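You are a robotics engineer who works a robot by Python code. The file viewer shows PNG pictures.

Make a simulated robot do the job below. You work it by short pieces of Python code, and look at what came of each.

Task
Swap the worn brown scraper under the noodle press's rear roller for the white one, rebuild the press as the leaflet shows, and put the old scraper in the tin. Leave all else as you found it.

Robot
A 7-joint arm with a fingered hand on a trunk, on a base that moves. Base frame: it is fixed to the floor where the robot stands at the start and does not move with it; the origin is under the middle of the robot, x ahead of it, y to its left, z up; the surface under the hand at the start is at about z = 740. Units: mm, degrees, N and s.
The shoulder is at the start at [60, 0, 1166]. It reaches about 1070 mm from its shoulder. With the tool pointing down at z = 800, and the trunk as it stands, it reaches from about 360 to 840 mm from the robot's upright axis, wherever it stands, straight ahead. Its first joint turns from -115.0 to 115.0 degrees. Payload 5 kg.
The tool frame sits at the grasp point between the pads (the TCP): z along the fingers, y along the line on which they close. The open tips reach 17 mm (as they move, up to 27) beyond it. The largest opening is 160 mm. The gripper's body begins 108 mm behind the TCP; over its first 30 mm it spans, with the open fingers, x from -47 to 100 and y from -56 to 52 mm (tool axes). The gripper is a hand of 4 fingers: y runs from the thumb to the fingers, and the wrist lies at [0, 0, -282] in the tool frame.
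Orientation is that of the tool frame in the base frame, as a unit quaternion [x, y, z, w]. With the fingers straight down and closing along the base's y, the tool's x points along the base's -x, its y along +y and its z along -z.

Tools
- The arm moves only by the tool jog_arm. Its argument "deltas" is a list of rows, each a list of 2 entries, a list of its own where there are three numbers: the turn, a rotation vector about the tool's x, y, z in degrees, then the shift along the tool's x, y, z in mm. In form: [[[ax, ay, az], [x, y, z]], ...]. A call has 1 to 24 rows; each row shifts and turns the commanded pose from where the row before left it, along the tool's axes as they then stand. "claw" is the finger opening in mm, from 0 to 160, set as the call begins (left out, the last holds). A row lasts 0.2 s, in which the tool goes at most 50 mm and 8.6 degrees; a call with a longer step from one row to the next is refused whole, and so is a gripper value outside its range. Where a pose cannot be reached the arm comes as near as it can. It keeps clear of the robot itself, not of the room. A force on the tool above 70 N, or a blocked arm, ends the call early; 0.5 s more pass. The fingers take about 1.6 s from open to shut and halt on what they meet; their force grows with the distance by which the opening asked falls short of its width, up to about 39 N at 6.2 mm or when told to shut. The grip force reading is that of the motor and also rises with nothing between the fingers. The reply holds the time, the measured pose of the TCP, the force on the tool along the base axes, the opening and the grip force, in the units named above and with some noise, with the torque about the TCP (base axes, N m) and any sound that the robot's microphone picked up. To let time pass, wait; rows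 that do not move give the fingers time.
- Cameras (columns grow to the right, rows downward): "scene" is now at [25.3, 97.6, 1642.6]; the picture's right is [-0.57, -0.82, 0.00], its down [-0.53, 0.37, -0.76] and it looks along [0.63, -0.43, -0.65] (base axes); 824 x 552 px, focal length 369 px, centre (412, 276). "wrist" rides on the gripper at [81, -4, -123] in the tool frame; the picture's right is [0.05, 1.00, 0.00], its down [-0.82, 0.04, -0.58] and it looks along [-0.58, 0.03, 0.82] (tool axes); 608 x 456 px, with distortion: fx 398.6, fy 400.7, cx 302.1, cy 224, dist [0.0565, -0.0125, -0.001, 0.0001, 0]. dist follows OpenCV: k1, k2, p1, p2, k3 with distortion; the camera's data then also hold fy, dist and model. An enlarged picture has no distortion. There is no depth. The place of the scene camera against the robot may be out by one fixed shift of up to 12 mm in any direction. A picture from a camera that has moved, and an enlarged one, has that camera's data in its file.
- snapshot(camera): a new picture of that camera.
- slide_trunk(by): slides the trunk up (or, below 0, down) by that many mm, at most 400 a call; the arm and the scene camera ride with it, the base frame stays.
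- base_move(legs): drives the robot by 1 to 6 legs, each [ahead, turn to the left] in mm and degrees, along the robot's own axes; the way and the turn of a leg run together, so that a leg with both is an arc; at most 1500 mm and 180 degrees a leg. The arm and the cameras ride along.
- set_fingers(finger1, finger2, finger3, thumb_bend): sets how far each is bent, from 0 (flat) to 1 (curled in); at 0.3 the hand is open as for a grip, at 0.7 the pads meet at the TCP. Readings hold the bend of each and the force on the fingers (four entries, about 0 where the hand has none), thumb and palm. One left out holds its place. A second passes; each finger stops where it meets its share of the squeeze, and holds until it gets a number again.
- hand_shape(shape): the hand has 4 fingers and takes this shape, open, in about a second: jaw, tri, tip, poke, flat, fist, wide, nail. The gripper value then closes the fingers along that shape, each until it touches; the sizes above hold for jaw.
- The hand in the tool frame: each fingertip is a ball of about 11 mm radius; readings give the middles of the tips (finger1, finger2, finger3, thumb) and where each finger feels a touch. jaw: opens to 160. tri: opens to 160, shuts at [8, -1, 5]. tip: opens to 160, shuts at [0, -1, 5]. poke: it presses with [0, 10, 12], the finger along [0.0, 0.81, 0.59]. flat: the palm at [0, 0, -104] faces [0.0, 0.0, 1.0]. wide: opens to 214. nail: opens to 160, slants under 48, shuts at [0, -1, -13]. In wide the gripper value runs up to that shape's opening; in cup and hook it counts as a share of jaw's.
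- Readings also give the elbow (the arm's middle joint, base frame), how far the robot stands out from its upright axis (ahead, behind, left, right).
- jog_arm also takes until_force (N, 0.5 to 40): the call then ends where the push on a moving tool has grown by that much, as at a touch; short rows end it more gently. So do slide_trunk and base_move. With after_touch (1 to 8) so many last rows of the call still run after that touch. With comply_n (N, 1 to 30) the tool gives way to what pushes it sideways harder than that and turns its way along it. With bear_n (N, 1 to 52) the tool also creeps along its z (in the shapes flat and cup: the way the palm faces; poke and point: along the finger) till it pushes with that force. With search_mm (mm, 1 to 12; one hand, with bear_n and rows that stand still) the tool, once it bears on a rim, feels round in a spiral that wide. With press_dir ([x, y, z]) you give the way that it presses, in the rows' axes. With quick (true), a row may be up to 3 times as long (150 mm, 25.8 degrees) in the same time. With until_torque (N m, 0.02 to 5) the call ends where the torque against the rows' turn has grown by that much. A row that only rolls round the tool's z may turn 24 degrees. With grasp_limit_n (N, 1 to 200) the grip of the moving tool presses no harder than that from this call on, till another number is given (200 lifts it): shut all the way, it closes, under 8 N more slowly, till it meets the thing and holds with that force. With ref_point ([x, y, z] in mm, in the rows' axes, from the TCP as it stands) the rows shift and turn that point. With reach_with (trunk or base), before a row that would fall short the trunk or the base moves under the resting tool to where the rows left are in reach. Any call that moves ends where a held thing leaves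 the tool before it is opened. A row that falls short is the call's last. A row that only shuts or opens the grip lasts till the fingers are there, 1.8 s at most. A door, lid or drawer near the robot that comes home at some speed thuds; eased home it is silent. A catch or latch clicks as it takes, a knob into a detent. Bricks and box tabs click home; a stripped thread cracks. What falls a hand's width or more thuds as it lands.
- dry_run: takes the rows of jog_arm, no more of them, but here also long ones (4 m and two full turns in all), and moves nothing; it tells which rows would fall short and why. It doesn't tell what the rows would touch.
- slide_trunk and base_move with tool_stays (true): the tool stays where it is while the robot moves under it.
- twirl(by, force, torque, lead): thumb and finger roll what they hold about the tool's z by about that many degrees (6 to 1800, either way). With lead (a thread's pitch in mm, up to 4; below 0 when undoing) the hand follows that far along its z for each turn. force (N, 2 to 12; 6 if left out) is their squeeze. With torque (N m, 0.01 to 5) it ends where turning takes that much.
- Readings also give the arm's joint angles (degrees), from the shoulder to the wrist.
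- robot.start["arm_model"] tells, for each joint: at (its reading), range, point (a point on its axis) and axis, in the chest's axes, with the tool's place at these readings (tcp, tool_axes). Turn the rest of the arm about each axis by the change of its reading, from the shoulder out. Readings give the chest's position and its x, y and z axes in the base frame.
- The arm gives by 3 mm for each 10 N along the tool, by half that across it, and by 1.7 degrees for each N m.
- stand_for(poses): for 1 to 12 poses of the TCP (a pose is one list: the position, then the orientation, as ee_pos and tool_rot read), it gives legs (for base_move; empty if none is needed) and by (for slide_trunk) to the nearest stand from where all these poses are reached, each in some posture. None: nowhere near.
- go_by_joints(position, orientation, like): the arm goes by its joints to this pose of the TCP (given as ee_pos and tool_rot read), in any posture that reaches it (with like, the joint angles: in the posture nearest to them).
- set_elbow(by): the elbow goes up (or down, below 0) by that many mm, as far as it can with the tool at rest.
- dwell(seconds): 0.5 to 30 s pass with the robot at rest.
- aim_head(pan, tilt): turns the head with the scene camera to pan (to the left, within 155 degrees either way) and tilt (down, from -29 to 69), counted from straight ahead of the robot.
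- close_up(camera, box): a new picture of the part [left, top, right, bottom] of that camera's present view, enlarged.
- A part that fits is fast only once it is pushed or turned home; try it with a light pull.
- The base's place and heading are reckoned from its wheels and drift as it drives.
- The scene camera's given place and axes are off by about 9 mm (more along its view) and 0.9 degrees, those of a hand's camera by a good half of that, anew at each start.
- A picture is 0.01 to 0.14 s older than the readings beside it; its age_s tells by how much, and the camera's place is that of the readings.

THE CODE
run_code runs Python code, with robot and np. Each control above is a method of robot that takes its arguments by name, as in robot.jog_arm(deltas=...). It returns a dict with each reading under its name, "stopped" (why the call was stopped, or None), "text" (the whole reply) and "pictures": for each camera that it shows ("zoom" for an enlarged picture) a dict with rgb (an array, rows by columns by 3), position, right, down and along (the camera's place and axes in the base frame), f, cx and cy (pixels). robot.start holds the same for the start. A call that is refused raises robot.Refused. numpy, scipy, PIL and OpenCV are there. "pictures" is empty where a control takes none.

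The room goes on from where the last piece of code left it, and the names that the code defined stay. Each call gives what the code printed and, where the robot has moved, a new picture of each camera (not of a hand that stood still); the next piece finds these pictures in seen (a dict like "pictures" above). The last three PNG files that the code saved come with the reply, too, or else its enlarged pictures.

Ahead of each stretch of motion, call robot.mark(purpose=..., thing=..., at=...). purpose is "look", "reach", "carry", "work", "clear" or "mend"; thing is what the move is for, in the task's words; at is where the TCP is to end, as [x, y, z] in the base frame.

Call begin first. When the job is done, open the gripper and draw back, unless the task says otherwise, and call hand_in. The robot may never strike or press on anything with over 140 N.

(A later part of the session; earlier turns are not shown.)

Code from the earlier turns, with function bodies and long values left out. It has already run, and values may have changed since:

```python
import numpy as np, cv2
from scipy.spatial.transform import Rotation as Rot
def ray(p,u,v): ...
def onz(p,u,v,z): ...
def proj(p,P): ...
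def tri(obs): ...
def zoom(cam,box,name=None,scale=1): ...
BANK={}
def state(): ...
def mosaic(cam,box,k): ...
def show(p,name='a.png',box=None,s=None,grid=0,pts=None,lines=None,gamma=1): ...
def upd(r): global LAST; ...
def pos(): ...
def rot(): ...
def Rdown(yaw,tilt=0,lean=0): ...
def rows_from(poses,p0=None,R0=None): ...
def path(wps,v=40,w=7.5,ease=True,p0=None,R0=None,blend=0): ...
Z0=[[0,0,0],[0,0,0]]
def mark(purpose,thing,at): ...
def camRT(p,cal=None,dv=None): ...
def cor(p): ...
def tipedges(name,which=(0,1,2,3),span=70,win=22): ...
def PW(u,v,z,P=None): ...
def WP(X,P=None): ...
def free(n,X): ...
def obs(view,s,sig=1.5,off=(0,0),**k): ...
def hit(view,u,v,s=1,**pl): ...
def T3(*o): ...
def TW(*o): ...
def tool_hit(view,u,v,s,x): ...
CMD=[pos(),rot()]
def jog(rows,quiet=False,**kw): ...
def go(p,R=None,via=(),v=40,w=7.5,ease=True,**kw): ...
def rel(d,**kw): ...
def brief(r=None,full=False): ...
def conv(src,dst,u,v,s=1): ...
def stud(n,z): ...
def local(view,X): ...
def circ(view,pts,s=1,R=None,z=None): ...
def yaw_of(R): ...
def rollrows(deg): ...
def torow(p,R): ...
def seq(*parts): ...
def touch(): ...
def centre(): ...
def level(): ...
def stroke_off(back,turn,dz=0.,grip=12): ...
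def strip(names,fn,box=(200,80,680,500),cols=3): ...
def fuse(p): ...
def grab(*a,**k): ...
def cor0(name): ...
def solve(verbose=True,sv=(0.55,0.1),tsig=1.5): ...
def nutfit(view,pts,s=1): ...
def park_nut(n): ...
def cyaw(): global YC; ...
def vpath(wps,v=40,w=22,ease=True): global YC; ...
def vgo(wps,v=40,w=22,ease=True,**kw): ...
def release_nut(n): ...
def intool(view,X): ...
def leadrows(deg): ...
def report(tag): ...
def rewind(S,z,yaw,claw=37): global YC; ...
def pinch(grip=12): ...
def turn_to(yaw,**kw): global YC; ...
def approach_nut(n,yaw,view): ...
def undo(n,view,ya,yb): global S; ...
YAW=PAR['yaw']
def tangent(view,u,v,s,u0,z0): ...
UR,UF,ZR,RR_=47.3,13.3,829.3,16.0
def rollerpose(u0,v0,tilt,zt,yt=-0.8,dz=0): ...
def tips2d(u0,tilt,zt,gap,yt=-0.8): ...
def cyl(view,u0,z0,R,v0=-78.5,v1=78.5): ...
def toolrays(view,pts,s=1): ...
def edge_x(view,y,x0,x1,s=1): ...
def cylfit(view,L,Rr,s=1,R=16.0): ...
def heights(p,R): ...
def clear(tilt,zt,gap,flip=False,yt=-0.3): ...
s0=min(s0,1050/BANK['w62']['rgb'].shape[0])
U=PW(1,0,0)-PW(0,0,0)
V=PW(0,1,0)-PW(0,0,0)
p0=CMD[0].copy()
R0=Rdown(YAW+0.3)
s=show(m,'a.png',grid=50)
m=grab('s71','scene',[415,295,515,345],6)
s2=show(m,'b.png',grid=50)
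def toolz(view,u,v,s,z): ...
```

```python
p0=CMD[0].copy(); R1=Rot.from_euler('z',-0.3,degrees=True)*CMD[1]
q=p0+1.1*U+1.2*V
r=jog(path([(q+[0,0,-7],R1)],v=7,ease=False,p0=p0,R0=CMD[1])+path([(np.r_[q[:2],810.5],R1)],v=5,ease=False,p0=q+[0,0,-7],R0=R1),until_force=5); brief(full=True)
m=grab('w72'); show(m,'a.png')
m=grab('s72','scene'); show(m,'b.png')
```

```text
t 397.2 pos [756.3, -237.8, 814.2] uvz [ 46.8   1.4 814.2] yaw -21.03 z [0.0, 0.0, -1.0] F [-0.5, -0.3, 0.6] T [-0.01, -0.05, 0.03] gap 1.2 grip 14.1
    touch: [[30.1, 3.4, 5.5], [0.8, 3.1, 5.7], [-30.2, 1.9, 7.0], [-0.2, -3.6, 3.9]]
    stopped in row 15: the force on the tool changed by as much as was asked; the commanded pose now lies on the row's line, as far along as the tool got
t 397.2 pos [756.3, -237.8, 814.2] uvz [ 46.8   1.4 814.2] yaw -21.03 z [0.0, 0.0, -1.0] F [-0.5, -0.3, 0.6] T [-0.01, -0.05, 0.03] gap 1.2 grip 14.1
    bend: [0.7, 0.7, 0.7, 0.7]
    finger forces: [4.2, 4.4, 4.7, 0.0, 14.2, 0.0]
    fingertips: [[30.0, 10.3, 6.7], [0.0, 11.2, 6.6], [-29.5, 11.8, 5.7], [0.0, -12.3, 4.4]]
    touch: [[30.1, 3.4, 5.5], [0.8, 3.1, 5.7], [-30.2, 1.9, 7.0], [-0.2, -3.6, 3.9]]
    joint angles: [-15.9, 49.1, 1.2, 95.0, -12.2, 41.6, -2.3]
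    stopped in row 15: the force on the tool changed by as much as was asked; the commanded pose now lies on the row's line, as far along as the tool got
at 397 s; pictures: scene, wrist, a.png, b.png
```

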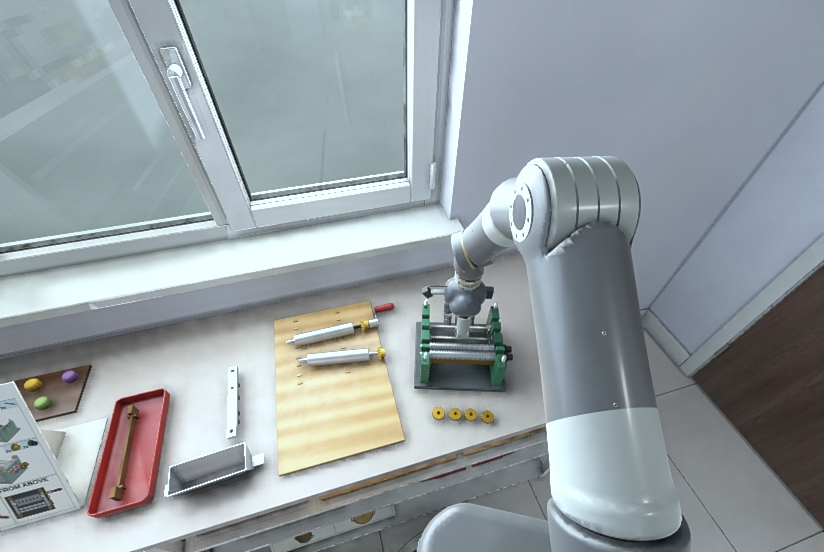

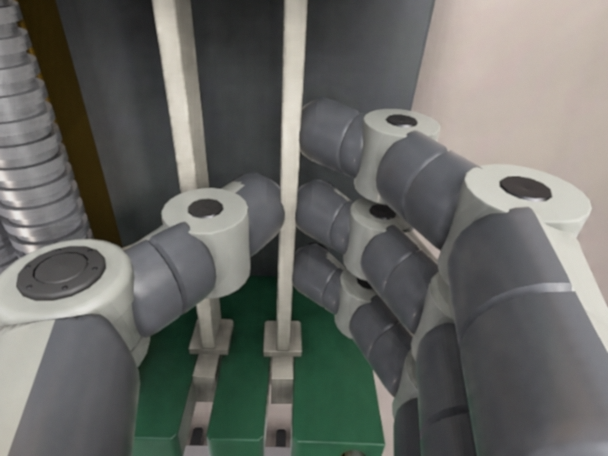

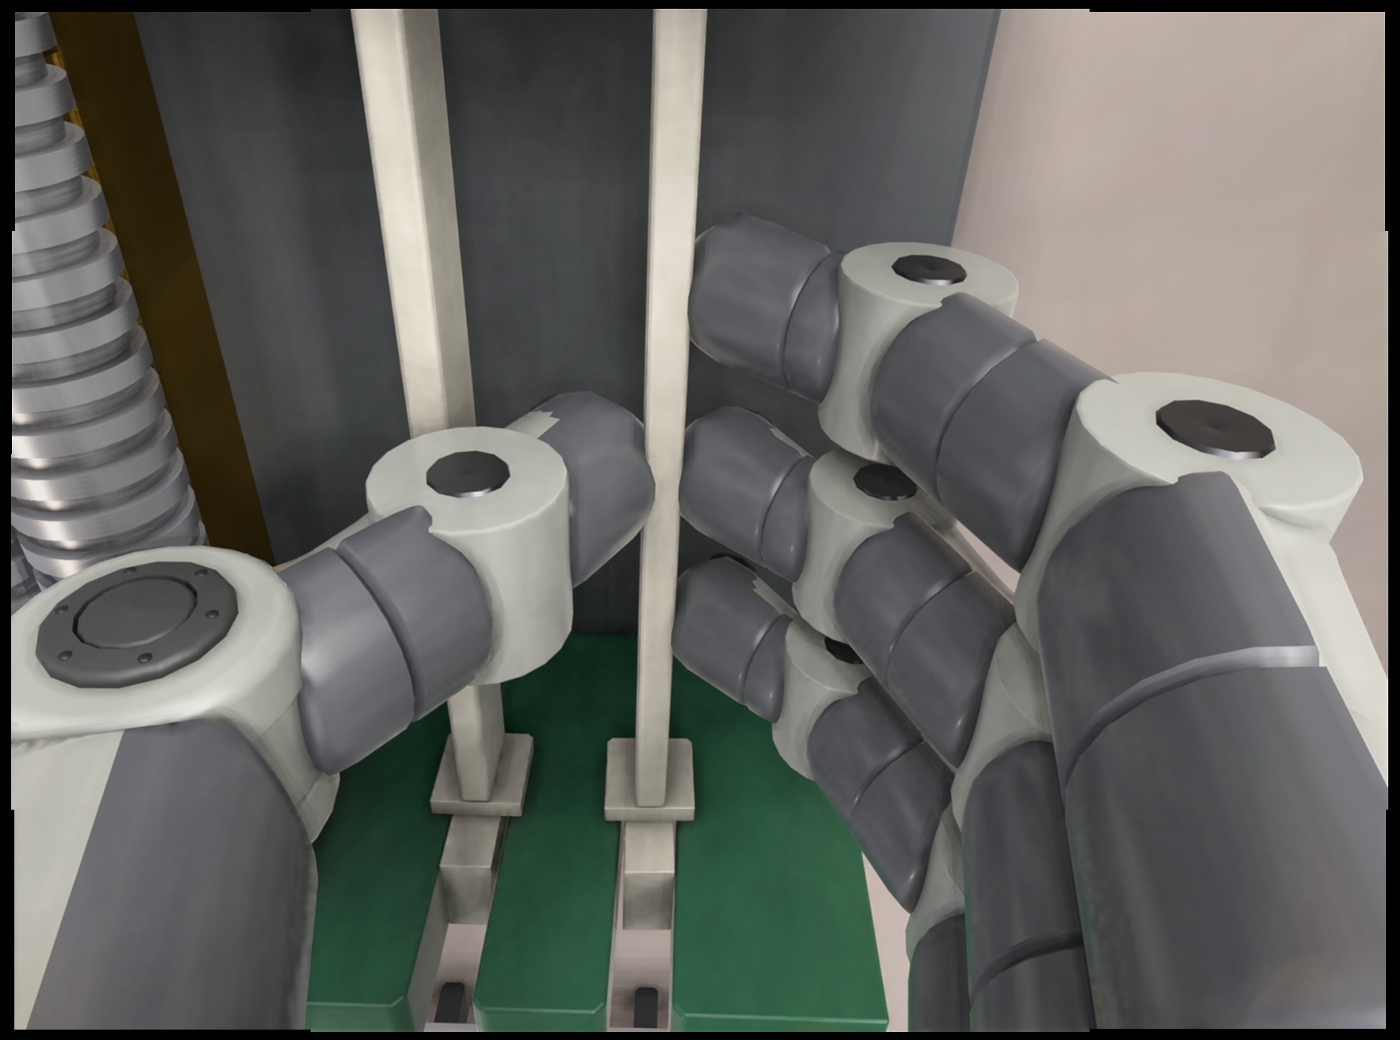

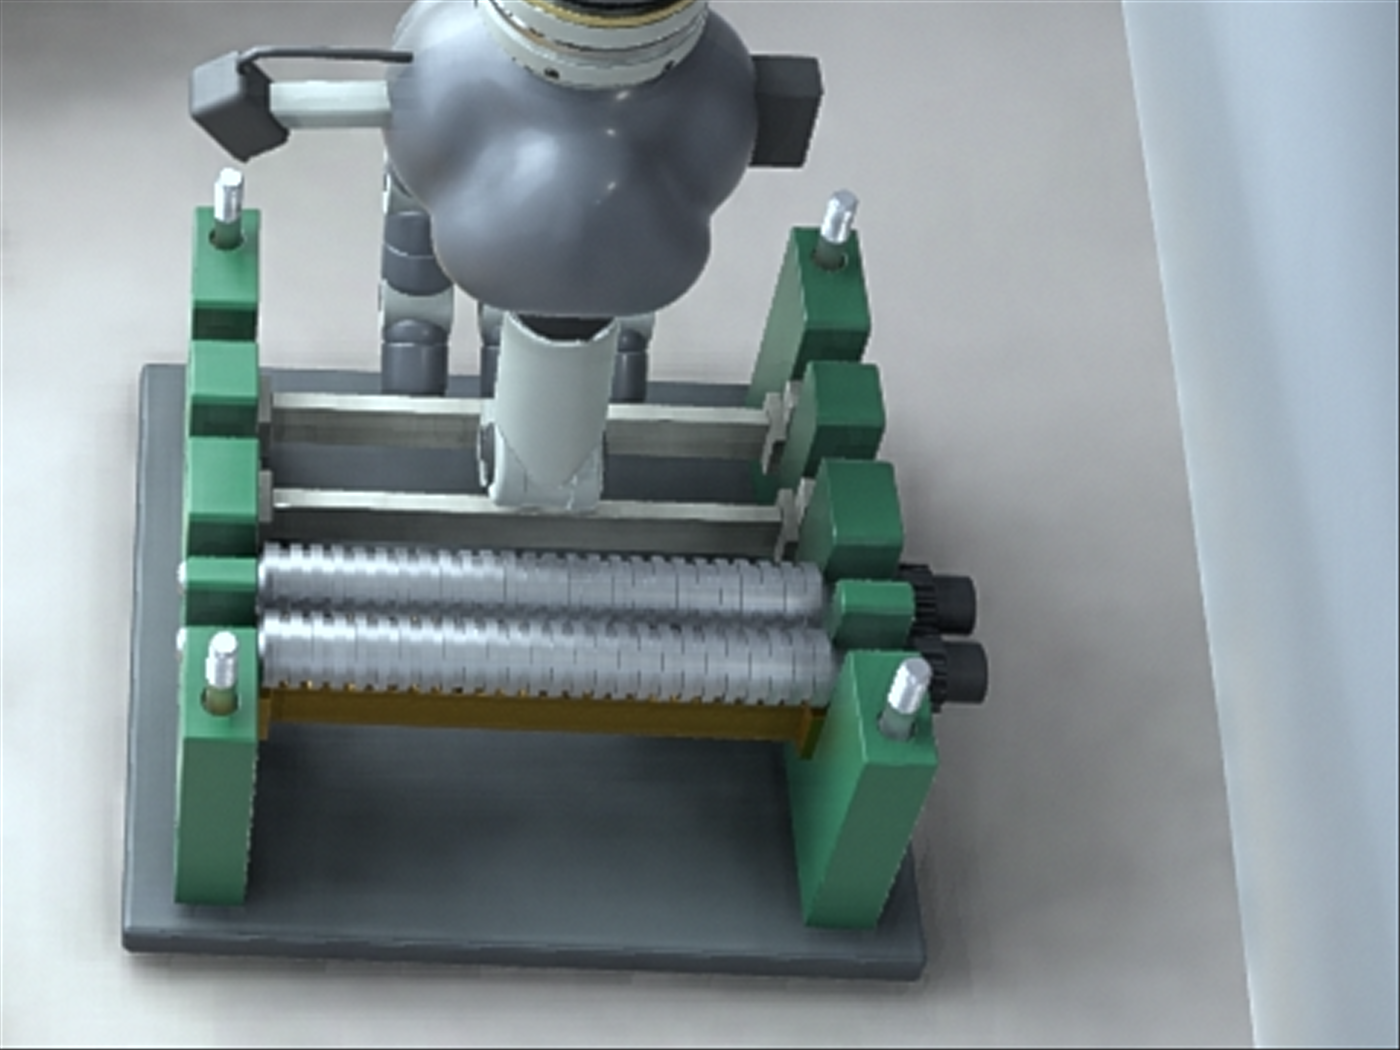

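```python
mark('clear','white scraper',PW(50,1,880))
p0=CMD[0].copy(); R=CMD[1]
r=jog(rows_from([(p0+1*U,R),(p0+2.5*U+[0,0,0.5],R),(p0+3.2*U+[0,0,2],R),(p0+3.2*U+[0,0,8],R),(p0+3.2*U+[0,0,22],R)],p0,R),claw=12)
m=grab('w73'); show(m,'a.png')
m=grab('s73','scene',[280,295,400,390],6); s3=show(m,'b.png',grid=50); print(s3)
m=grab('s73b','scene'); show(m,'c.png')
```

```text
t 398.7 pos [760.3, -240.2, 833.6] uvz [ 51.4   0.6 833.6] yaw -21.03 z [0.0, 0.0, -1.0] F [-0.5, 0.1, -0.5] T [0.01, 0.03, 0.0] gap 12.2 grip 0.1
1.8421052631578947
at 399 s; pictures: scene, wrist, a.png, b.png, c.png
```

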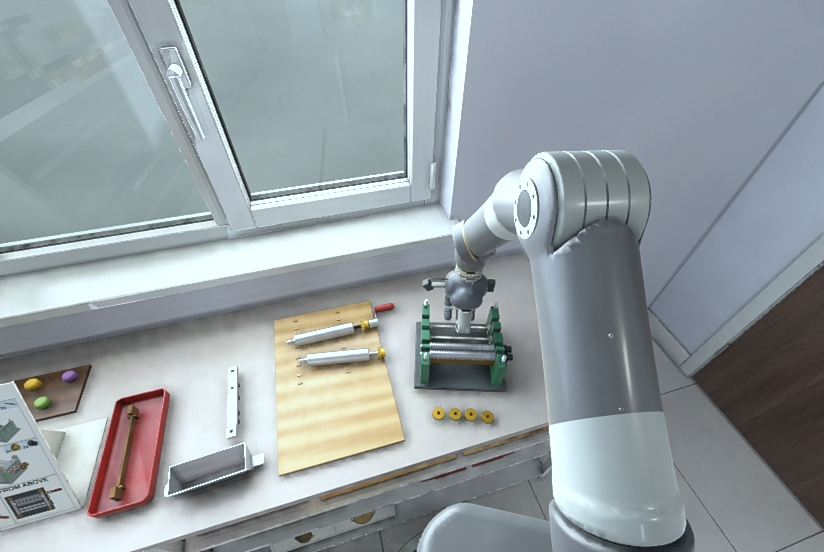

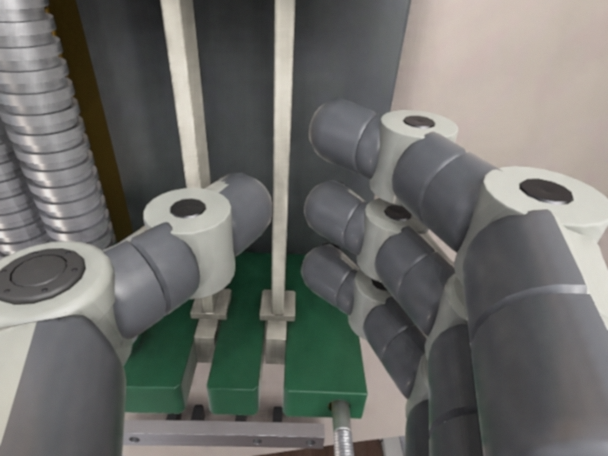

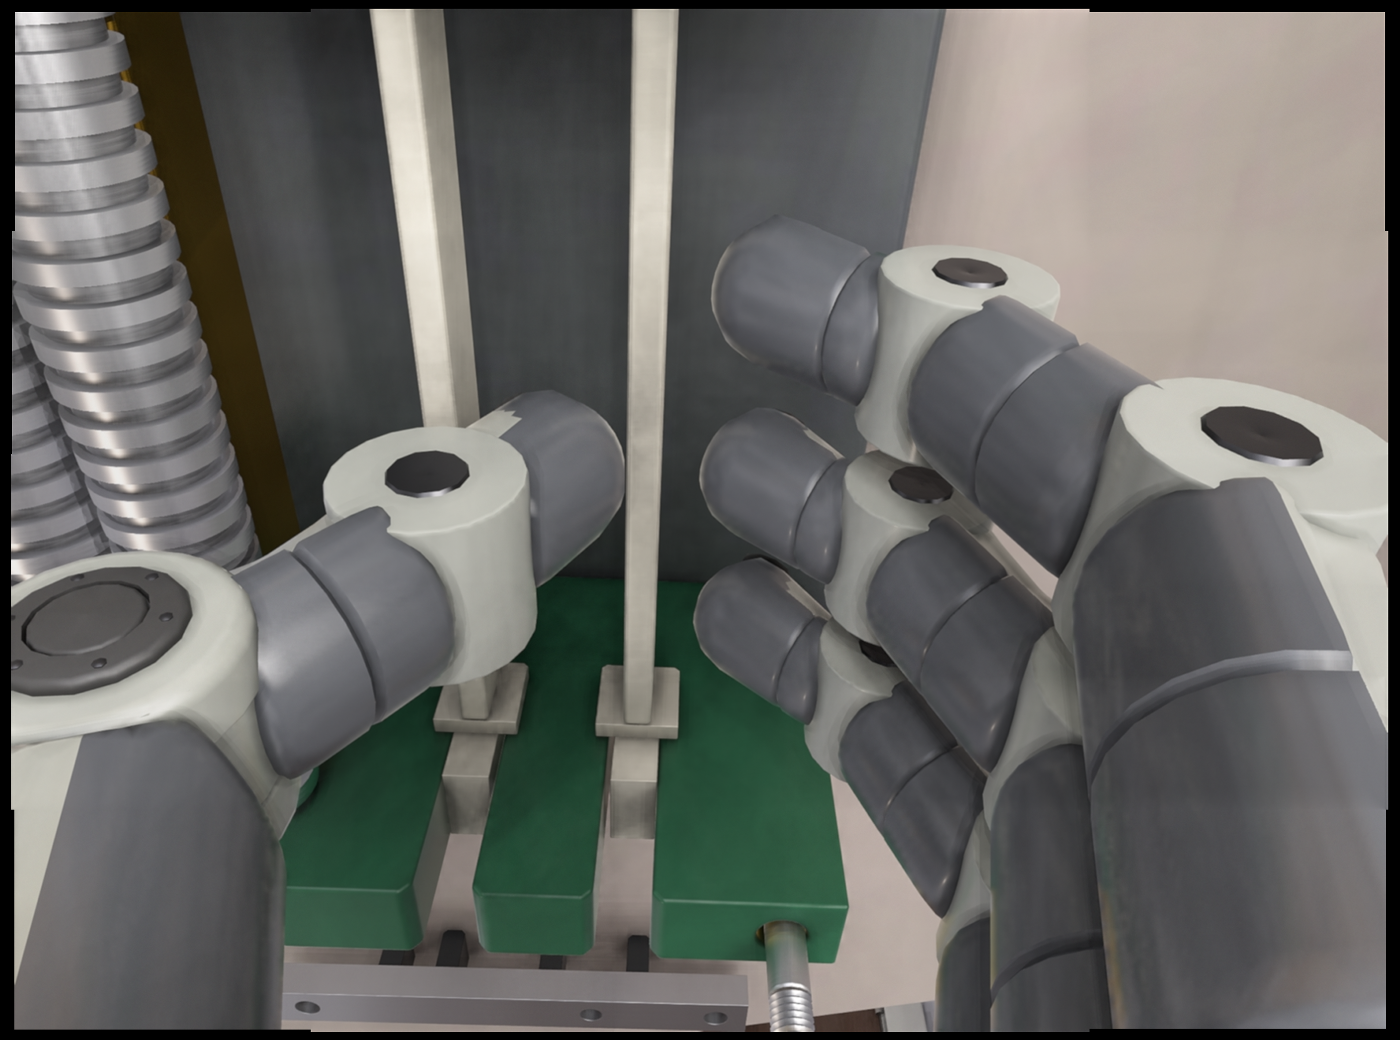

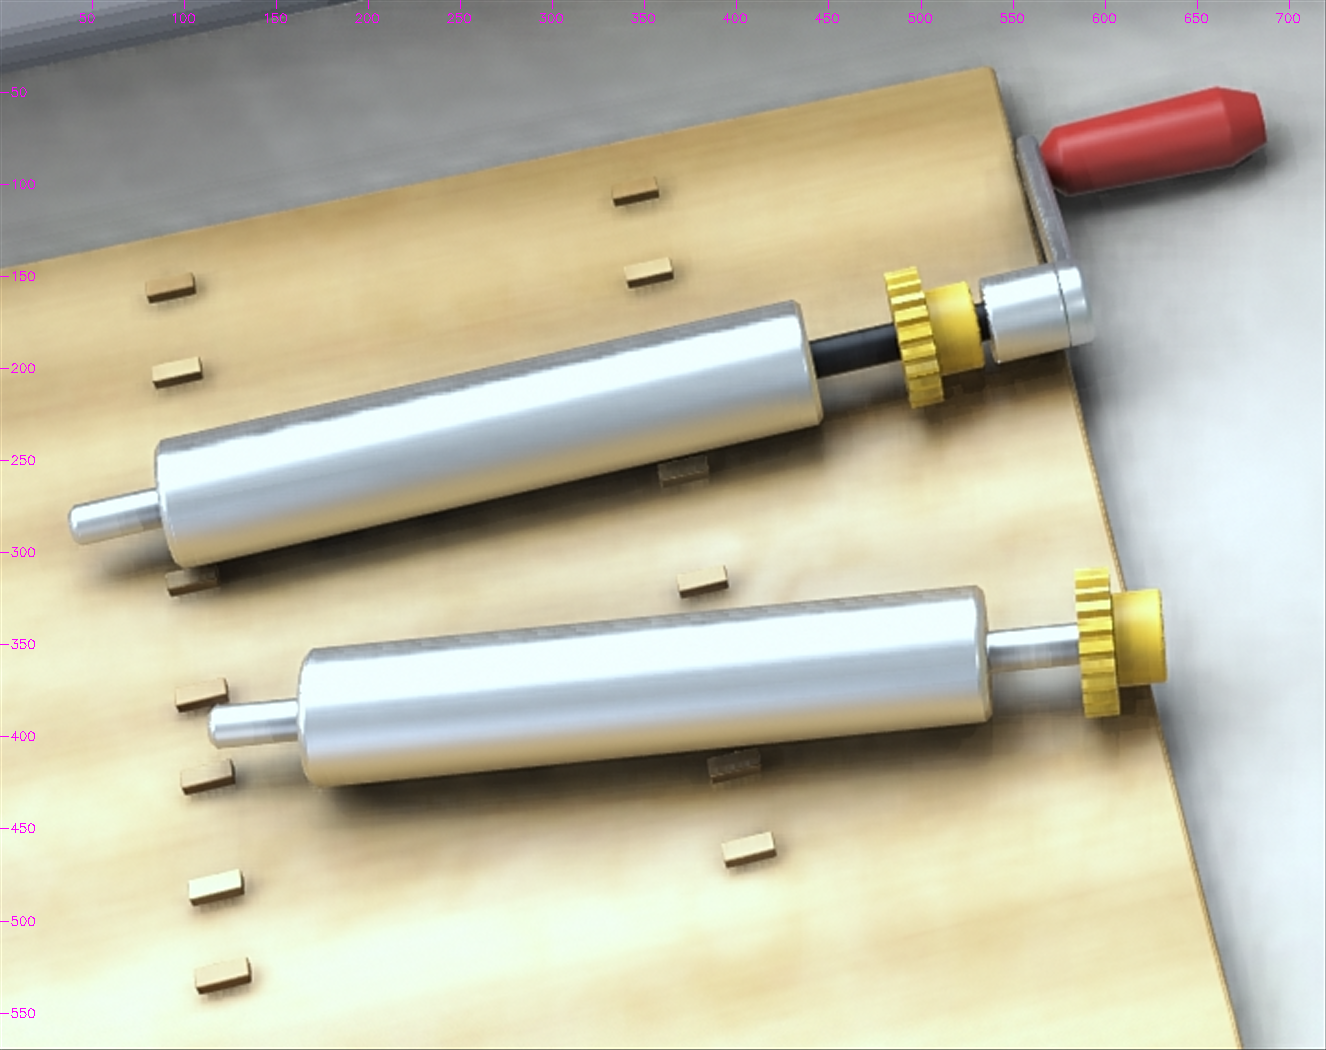

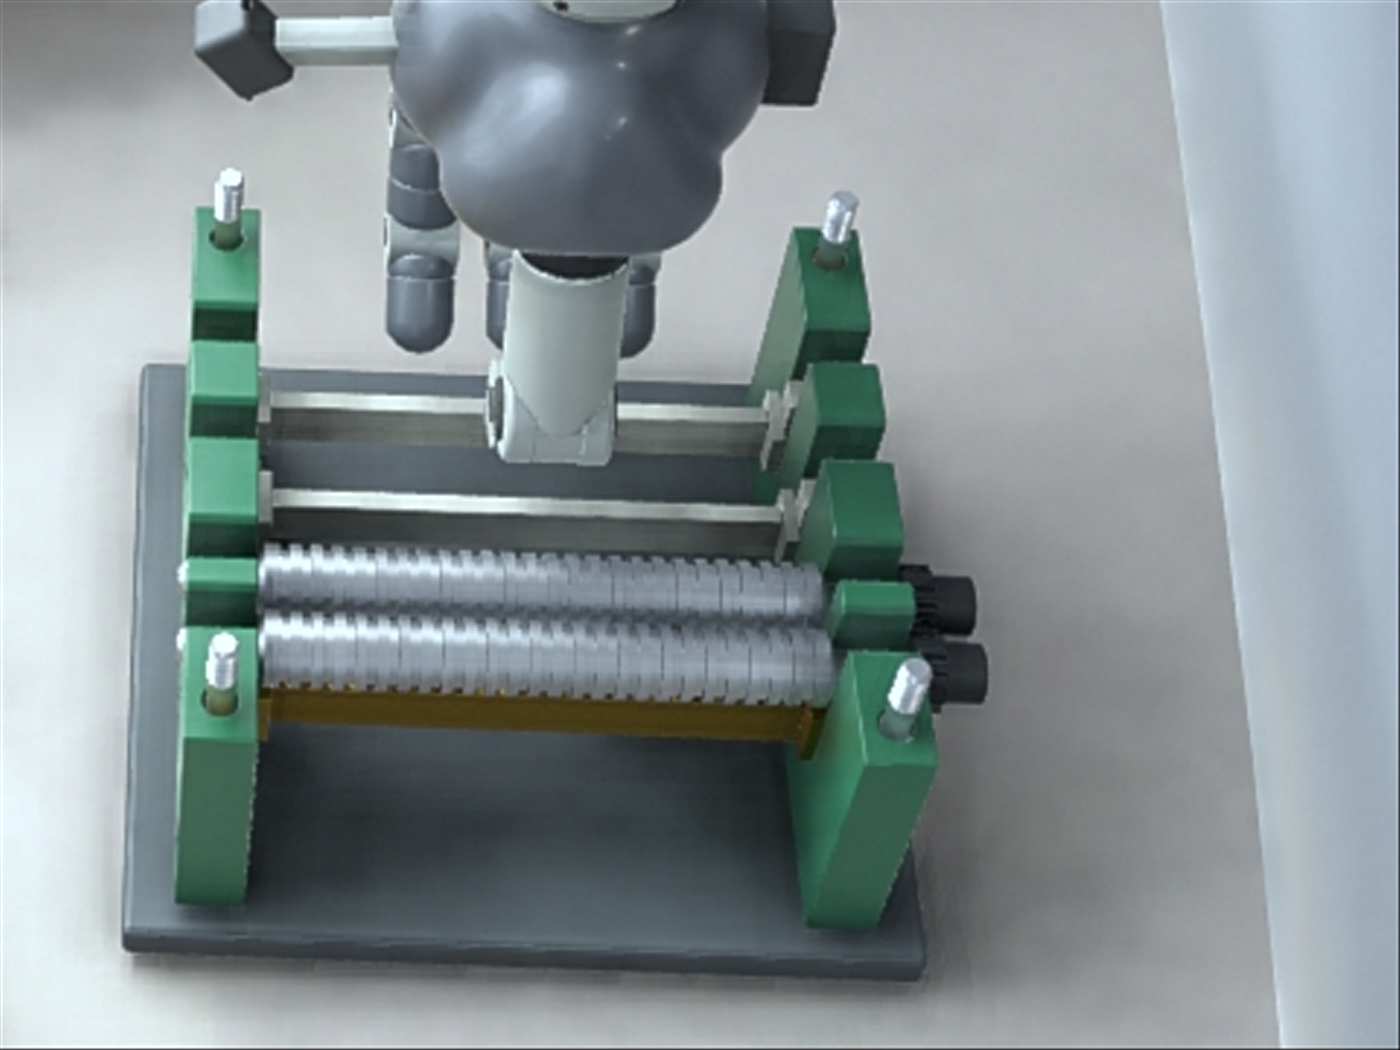

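```python
c=cor('s73'); f=lambda u,v,z:onz(c,u/s3,v/s3,z).round(1)
FL_,FR_=f(304,719,766),f(986,653,767.7); print('front',FL_,FR_,np.linalg.norm(FL_-FR_),f(209,727,766),f(1078,644,768),f(1163,636,768))
RL_,RR_=f(166,503,766),f(812,362,767.7); print('rear',RL_,RR_,np.linalg.norm(RL_-RR_),f(70,525,766),f(893,342,768),f(978,322,768),f(1085,303,768))
def axis(L,R):
    a=(L-R)/np.linalg.norm(L-R); return (L+R)/2,a,np.degrees(np.arctan2(a[1],a[0]))-90
FC,Fa,Fy=axis(FL_,FR_); RC_,Ra,Ry=axis(RL_,RR_); print(FC,Fy,RC_,Ry)
for nm,(u,v) in dict(a=(703,577),b=(734,762),c=(748,846),d=(683,468),e=(649,269),g=(635,188)).items():
    X=f(u,v,754); 
    print(nm,X,'front frame',Rdown(Fy).inv().apply(X-FC).round(1),'rear frame',Rdown(Ry).inv().apply(X-RC_).round(1))
print(f(1150,140,752),f(1030,145,752))
```

```text
front [814.  160.8 766. ] [778.9   4.7 767.7] 160.00659361413832 [819.1 182.2 766. ] [774.1 -16.6 768. ] [769.7 -36.4 768. ]
rear [884.7 184.3 766. ] [873.8  25.4 767.7] 159.28248491281144 [885.8 207.2 766. ] [873.    4.8 768. ] [872.1 -17.1 768. ] [869.1 -44.3 768. ]
[796.45  82.75 766.85] -12.67252267058197 [879.25 104.85 766.85] -3.9241484483522697
a [829.9  64.1 754. ] front frame [-10.9  36.7  12.9] rear frame [-44.  -46.4  12.9]
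b [777.7  67.5 754. ] front frame [-19.  -14.9  12.9] rear frame [-44.2 -98.8  12.9]
c [755.2  68.9 754. ] front frame [-22.6 -37.2  12.9] rear frame [ -44.4 -121.3   12.9]
d [862.5  62.4 754. ] front frame [-5.4 68.9 12.9] rear frame [-43.5 -13.8  12.9]
e [925.7  58.5 754. ] front frame [  4.7 131.4  12.9] rear frame [-43.1  49.5  12.9]
g [952.8  56.9 754. ] front frame [  9.1 158.2  12.9] rear frame [-42.8  76.7  12.9]
[926.3 -76.9 752. ] [934.9 -46.  752. ]
at 399 s; pictures: none, as the robot has not moved
```

```python
RF=Rdown(Fy,-2); GF=FC-8*Fa-RF.apply([0,-0.6,3.4]); print(GF)
mark('mend','front roller',GF)
p0=CMD[0].copy()
r=jog(path([(p0+[0,0,25],None)],v=25,ease=False,p0=p0,R0=CMD[1]),quiet=True)
p0=CMD[0].copy()
r=go(GF+[0,0,34],RF,via=[(p0+[2,25,50],None),(np.array([780,-100,915.]),Rdown(-17)),(GF+[-3,-25,85],RF)],v=42,claw=42); brief(full=True)
m=grab('w74'); 
def cylw(view,C,a,R=16,l0=-78.5,l1=78.5):
    c=cor(view); o=c['position']; d=(C-o)-((C-o)@a)*a; D=np.linalg.norm(d); e1=-d/D; e2=np.cross(a,e1); b=np.arccos(R/D); L=[]
    for sg in (1,-1):
        P=[C+a*t+R*(np.cos(b)*e1+sg*np.sin(b)*e2) for t in np.linspace(l0,l1,14)]
        L.append(proj(c,[x for x in P if (x-o)@c['along']>40]))
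    for t in (l0,):
        L.append(proj(c,[C+a*t+R*(np.cos(b_)*e1+np.sin(b_)*e2) for b_ in np.linspace(-b,b,14)]))
    return L
show(m,'a.png',lines=cylw('w74',FC,Fa))
```

```text
[795.16  74.84 770.35]
t 402.0 pos [796.0, 75.1, 804.5] uvz [-28.  307.8 804.5] yaw -12.91 z [0.033, -0.012, -0.999] F [-0.5, 0.3, -0.6] T [0.04, 0.01, 0.01] gap 42.4 grip 0.0
t 402.0 pos [796.0, 75.1, 804.5] uvz [-28.  307.8 804.5] yaw -12.91 z [0.033, -0.012, -0.999] F [-0.5, 0.3, -0.6] T [0.04, 0.01, 0.01] gap 42.4 grip 0.0
    bend: [0.59, 0.59, 0.59, 0.59]
    finger forces: [0.0, 0.0, 0.1, 0.1, 0.1, 0.0]
    fingertips: [[30.0, 32.4, 5.7], [0.1, 32.3, 6.2], [-29.2, 31.0, 6.8], [0.7, -33.1, 4.4]]
    joint angles: [-45.7, 54.4, 2.3, 85.3, -16.7, 45.2, 21.6]
at 402 s; pictures: scene, wrist, a.png
```

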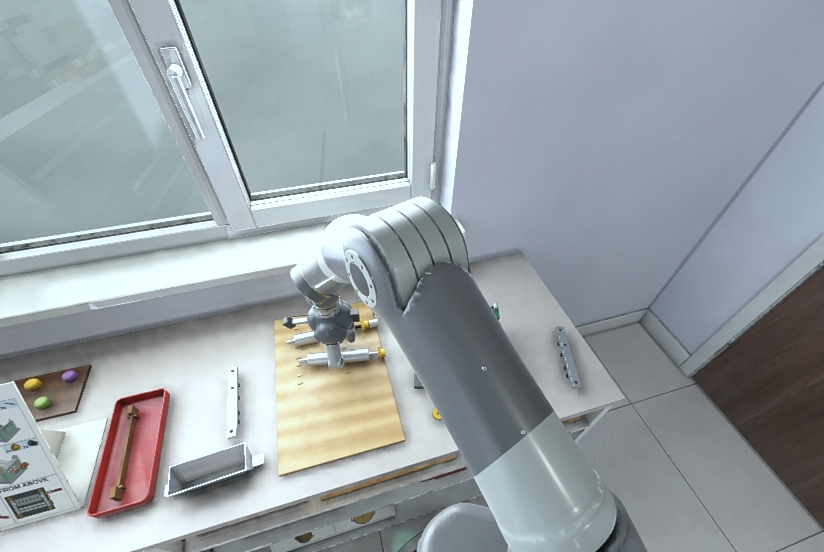

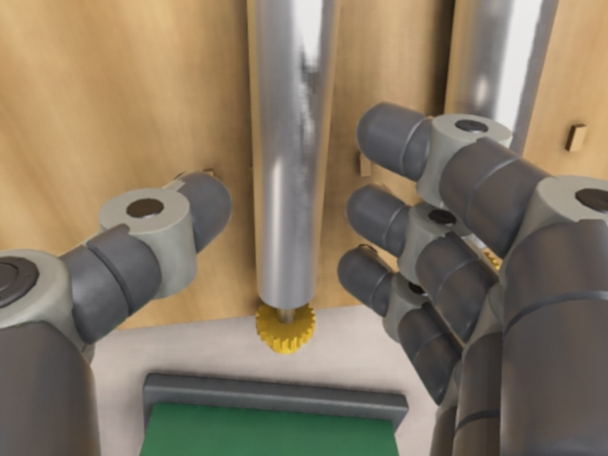

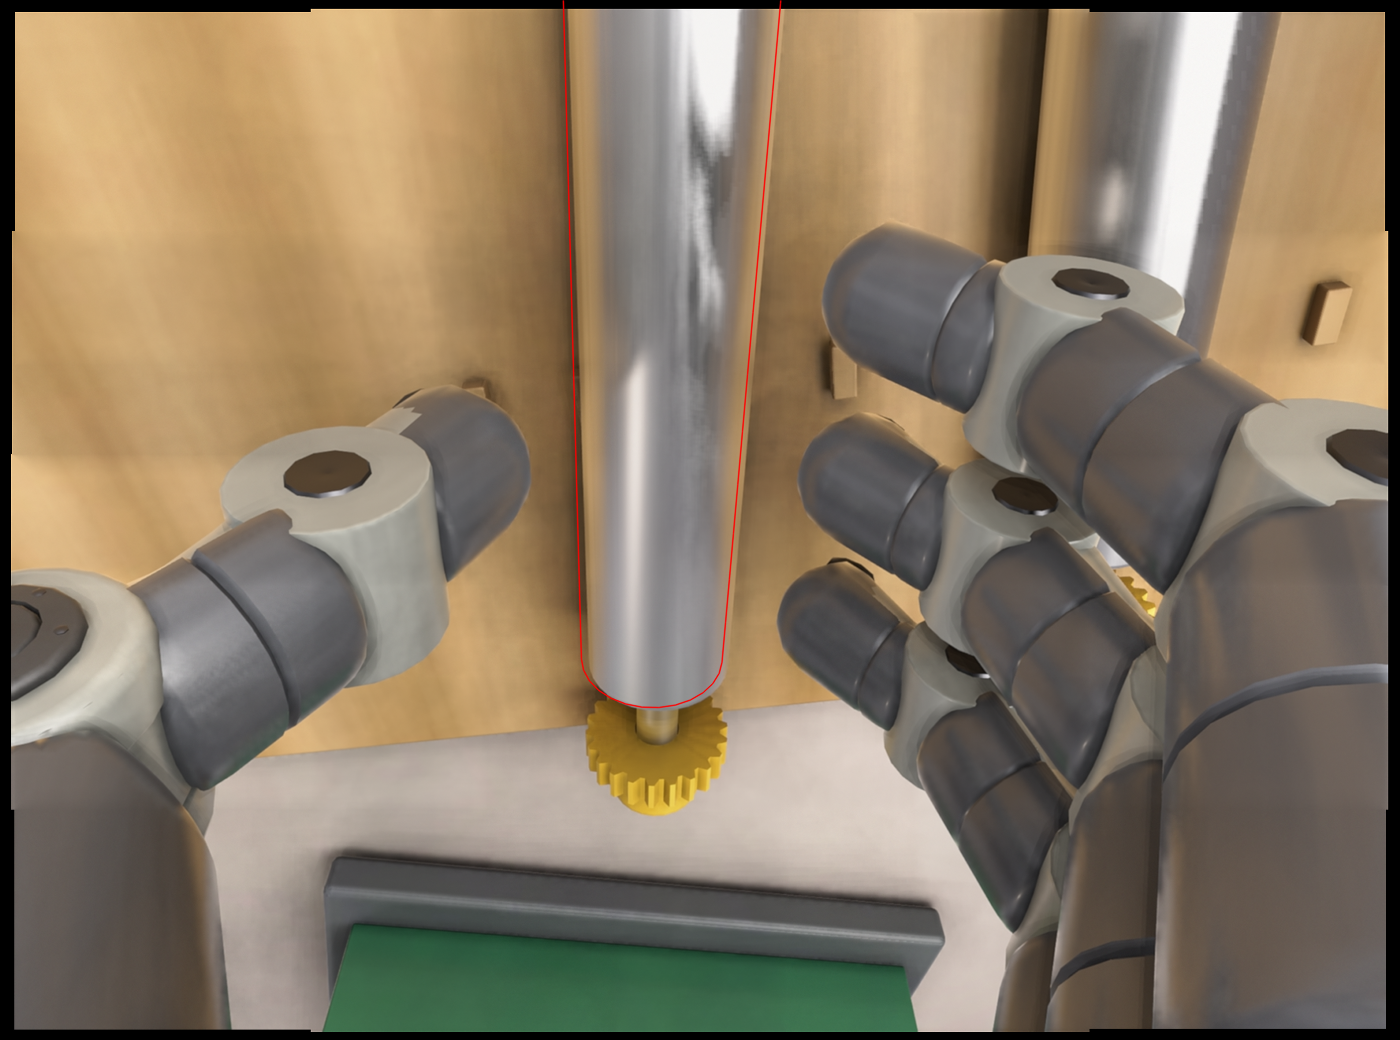

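```python
G=GF+RF.apply([0,0.7,0]); R=Rdown(Fy+0.2,-2)
p0=CMD[0].copy()
r=jog(path([(G+[0,0,14],R)],v=20,ease=False,p0=p0,R0=CMD[1]),quiet=True,claw=40)
r=go(G+[0,0,-0.3],R,v=5,until_force=4,ease=False); print(r['finger forces'])
r=jog([Z0]*4,claw=0,grasp_limit_n=22); brief(full=True)
m=grab('w75'); show(m,'a.png')
```

```text
t 403.9 pos [795.9, 75.7, 771.4] uvz [-28.3 308.3 771.4] yaw -12.18 z [0.035, -0.005, -0.999] F [0.5, 0.2, 1.7] T [0.0, 0.02, 0.02] gap 40.1 grip 0.2
[0.0, 0.2, 0.1, 0.0, 0.0, 0.1]
t 405.2 pos [796.1, 75.5, 770.9] uvz [-28.  308.2 770.9] yaw -12.18 z [0.035, -0.005, -0.999] F [1.1, -0.4, 0.6] T [0.03, -0.01, -0.01] gap 28.0 grip 21.9
    mean force: [0.3, -0.25, 0.23]
    touch: [[29.4, 16.4, 5.7], [0.4, 15.9, 6.6], [-30.3, 15.2, 5.0], [0.0, -16.3, 4.0]]
t 405.2 pos [796.1, 75.5, 770.9] uvz [-28.  308.2 770.9] yaw -12.18 z [0.035, -0.005, -0.999] F [1.1, -0.4, 0.6] T [0.03, -0.01, -0.01] gap 28.0 grip 21.9
    mean force: [0.3, -0.25, 0.23]
    bend: [0.63, 0.63, 0.63, 0.63]
    finger forces: [6.9, 6.7, 6.2, 0.1, 18.8, 0.0]
    fingertips: [[29.8, 24.5, 5.7], [0.2, 24.1, 6.0], [-30.1, 23.2, 5.6], [-0.5, -24.5, 3.3]]
    touch: [[29.4, 16.4, 5.7], [0.4, 15.9, 6.6], [-30.3, 15.2, 5.0], [0.0, -16.3, 4.0]]
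    joint angles: [-45.2, 58.0, 2.7, 84.4, -16.0, 41.7, 22.0]
at 405 s; pictures: scene, wrist, a.png
```

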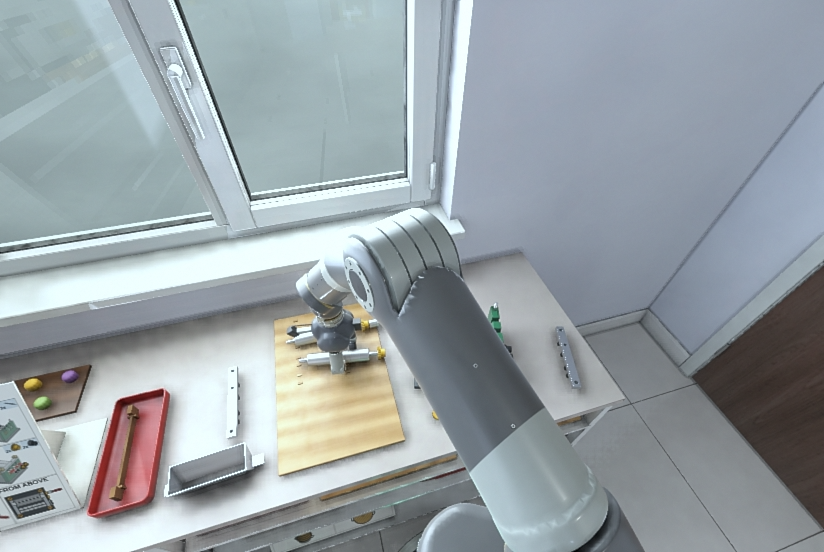

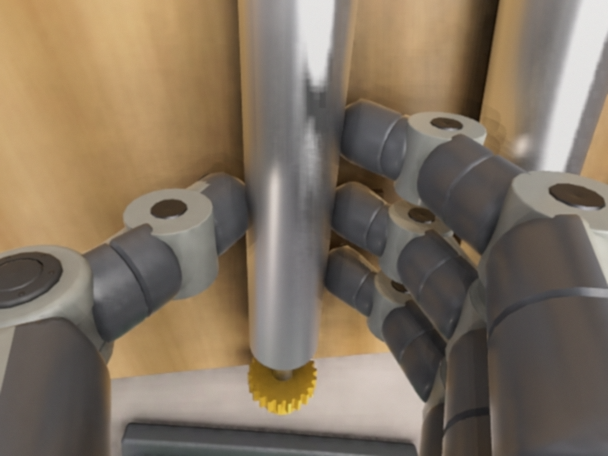

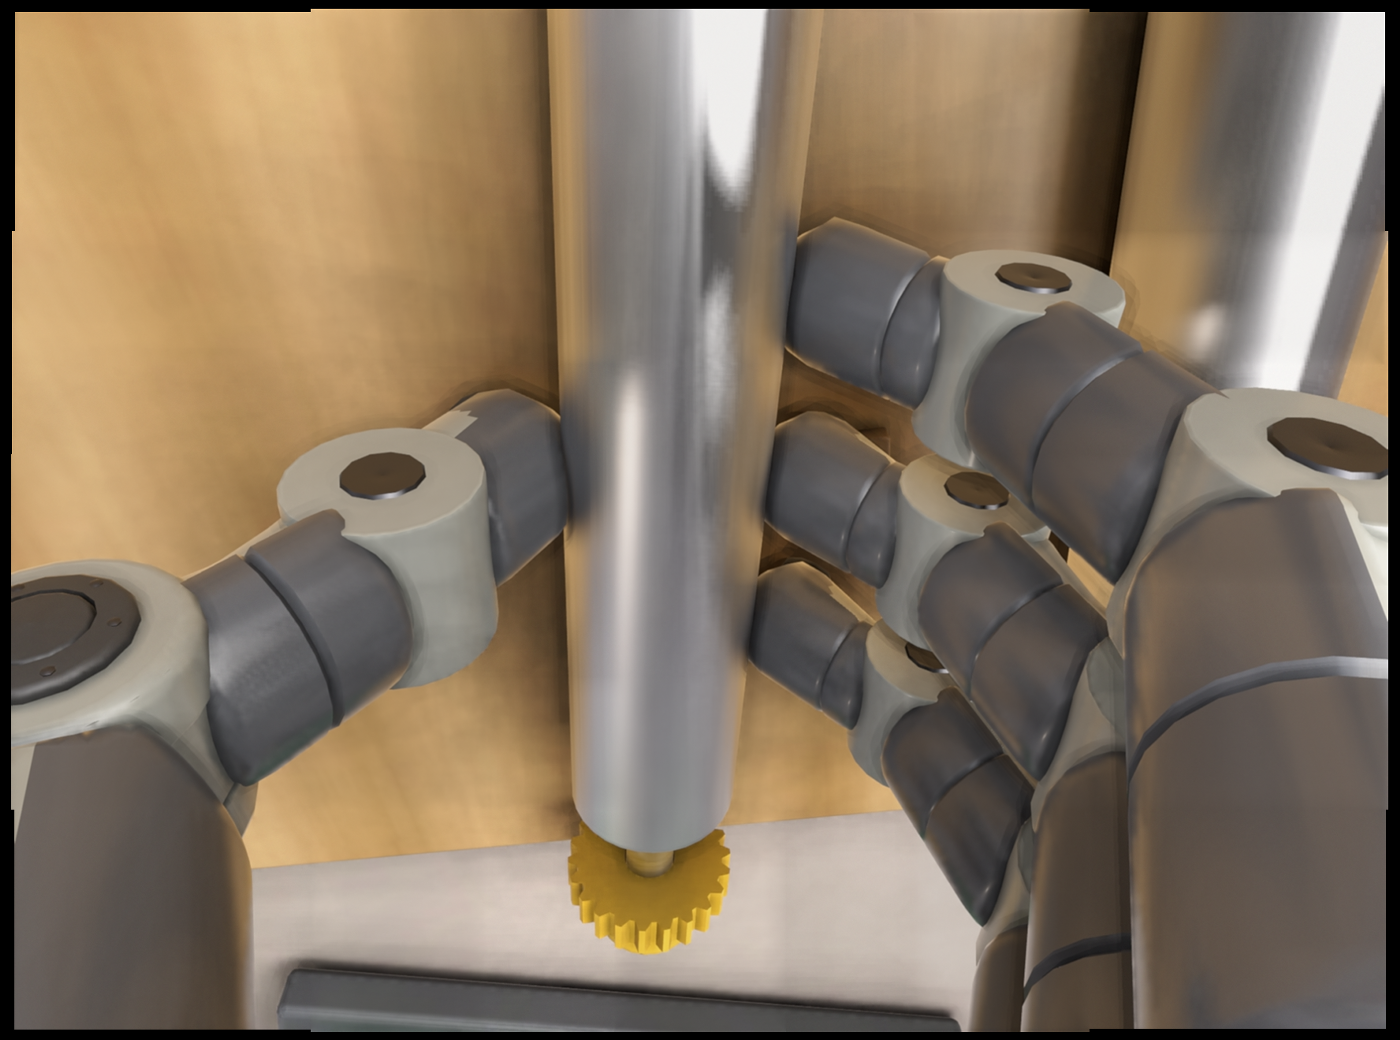

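```python
mark('carry','front roller',rollerpose(UF,-8,25,4,-0.3,4)[0])
r=rel([0,0,22],v=8,ease=False); brief(full=True)
m=grab('w76'); show(m,'a.png')
```

```text
t 406.3 pos [795.6, 74.0, 789.9] uvz [-28.  306.6 789.9] yaw -12.18 z [0.035, -0.005, -0.999] F [0.4, -0.4, -4.4] T [0.0, 0.03, 0.01] gap 26.7 grip 21.6
    touch: [[30.2, 15.5, 6.0], [0.3, 15.0, 6.4], [-30.1, 13.7, 6.4], [-0.2, -16.8, 4.3]]
t 406.3 pos [795.6, 74.0, 789.9] uvz [-28.  306.6 789.9] yaw -12.18 z [0.035, -0.005, -0.999] F [0.4, -0.4, -4.4] T [0.0, 0.03, 0.01] gap 26.7 grip 21.6
    bend: [0.63, 0.63, 0.64, 0.63]
    finger forces: [6.6, 6.7, 6.0, 0.0, 19.3, 0.1]
    fingertips: [[29.8, 24.5, 5.7], [0.2, 24.1, 6.0], [-30.1, 23.2, 5.6], [0.2, -25.5, 4.6]]
    touch: [[30.2, 15.5, 6.0], [0.3, 15.0, 6.4], [-30.1, 13.7, 6.4], [-0.2, -16.8, 4.3]]
    joint angles: [-45.1, 55.6, 2.7, 85.2, -16.3, 43.6, 21.2]
at 406 s; pictures: scene, wrist, a.png
```

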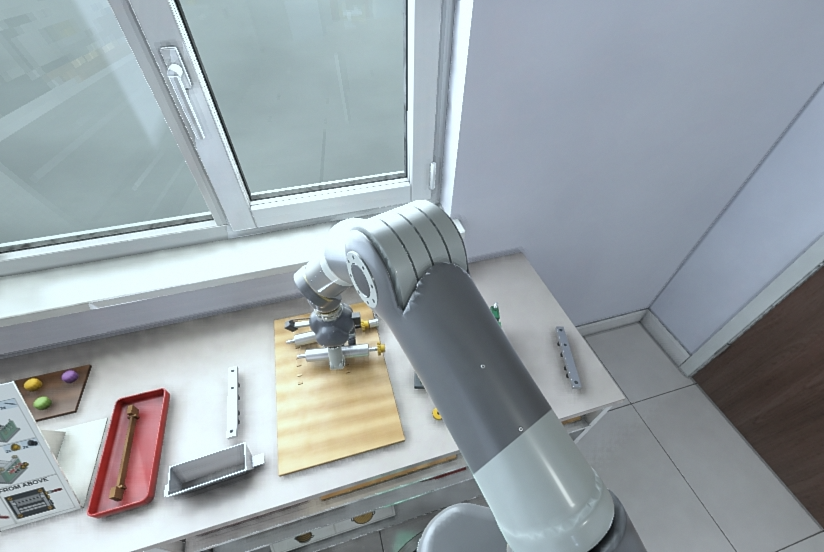

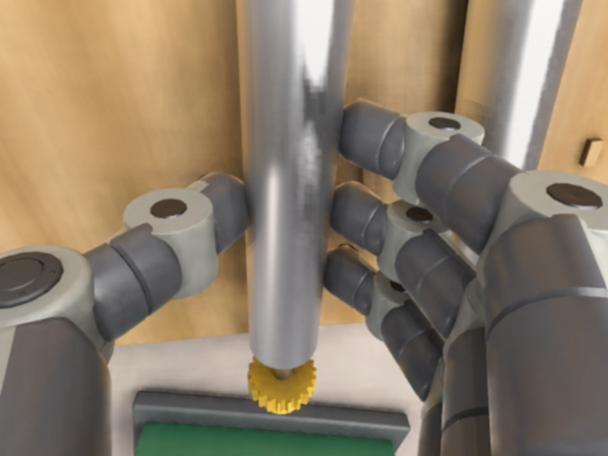

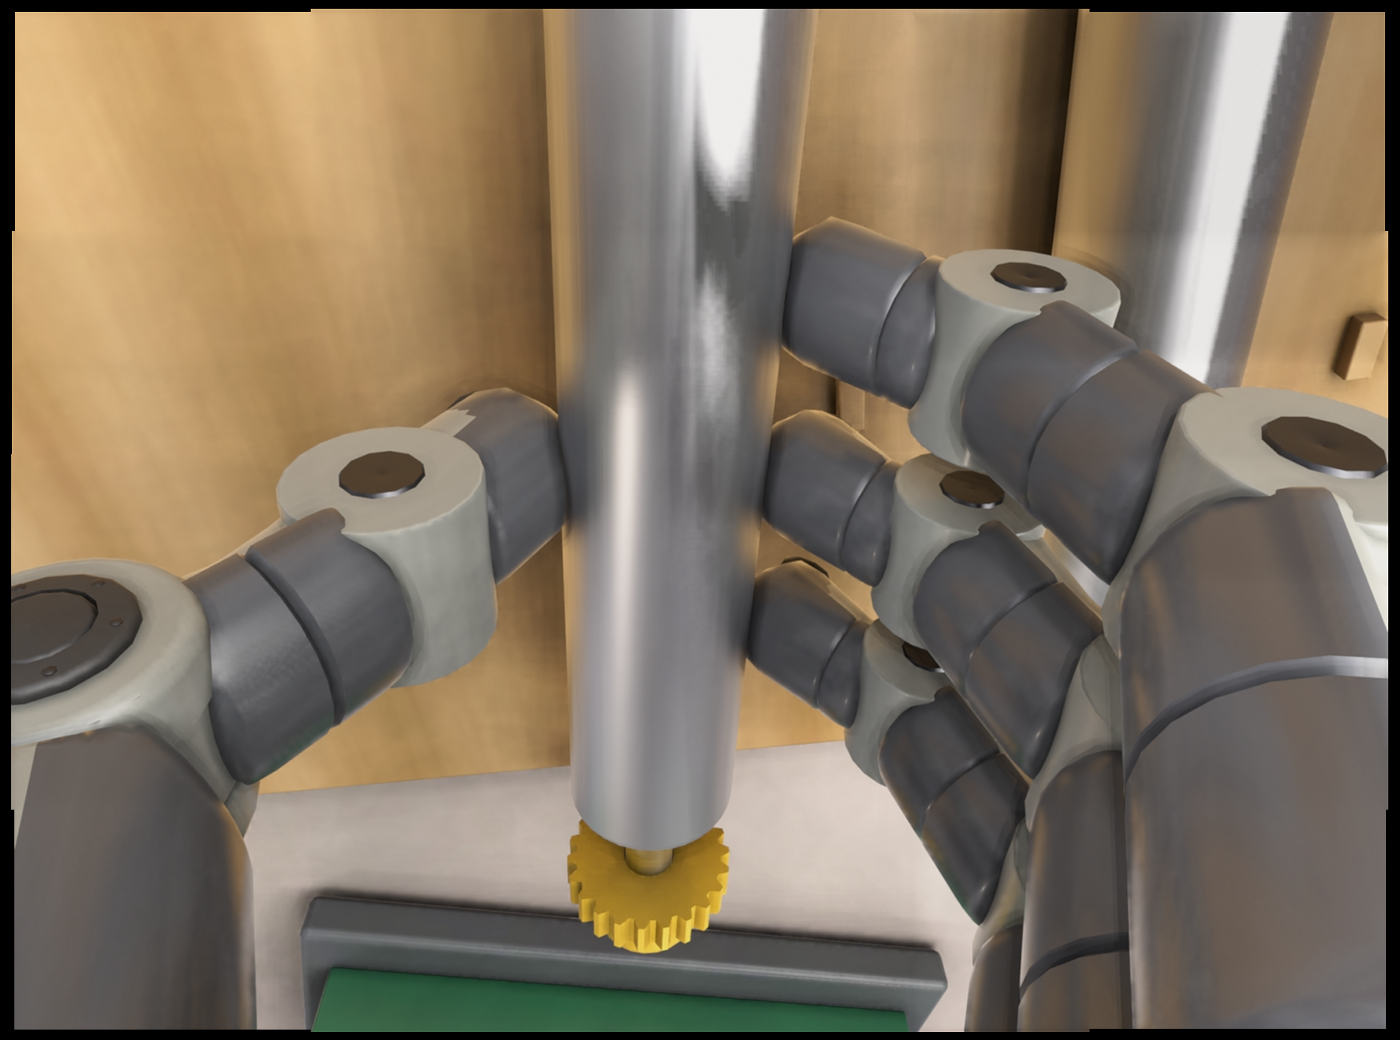

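```python
print(cylfit('w76',[(544,20),(552,300),(568,700),(573,800)],[(814,20),(797,220),(742,680),(731,800)],s0))
pF,RFt=rollerpose(UF,-8,25,4,-0.5,44)
p0=CMD[0].copy()
r=go(pF,RFt,via=[(p0+[-2,-5,60],Rdown(-13,0)),(np.array([775,0,897.]),Rdown(-17,6)),(PW(13,70,908),Rdown(YAW,18)),(pF+[0,0,22]+2*V,RFt)],v=30,w=4); brief(full=True)
m=grab('w77'); show(m,'a.png')
m=grab('s77','scene',[412,290,522,365],6); s4=show(m,'b.png',grid=50); print(s4)
```

```text
(array([-0.1,  4.3]), array([-0.17,  0.17]), np.float64(0.36))
t 409.7 pos [721.5, -235.4, 877.9] uvz [ 13.4  -8.8 877.9] yaw -21.11 z [-0.394, 0.154, -0.906] F [-0.3, 0.0, -4.2] T [-0.02, -0.04, -0.02] gap 26.5 grip 22.1
    touch: [[29.7, 16.4, 5.7], [0.2, 15.6, 6.0], [-29.8, 16.4, 6.3], [-0.2, -16.1, 4.0]]
t 409.7 pos [721.5, -235.4, 877.9] uvz [ 13.4  -8.8 877.9] yaw -21.11 z [-0.394, 0.154, -0.906] F [-0.3, 0.0, -4.2] T [-0.02, -0.04, -0.02] gap 26.5 grip 22.1
    bend: [0.63, 0.63, 0.63, 0.63]
    finger forces: [7.3, 7.1, 6.6, 0.0, 19.0, 0.0]
    fingertips: [[29.8, 24.5, 5.7], [0.1, 23.8, 6.7], [-30.1, 23.2, 5.6], [0.2, -25.5, 4.6]]
    touch: [[29.7, 16.4, 5.7], [0.2, 15.6, 6.0], [-29.8, 16.4, 6.3], [-0.2, -16.1, 4.0]]
    joint angles: [-14.5, 55.1, 0.8, 74.9, -24.4, 89.2, -21.3]
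2.121212121212121
at 410 s; pictures: scene, wrist, a.png, b.png
```

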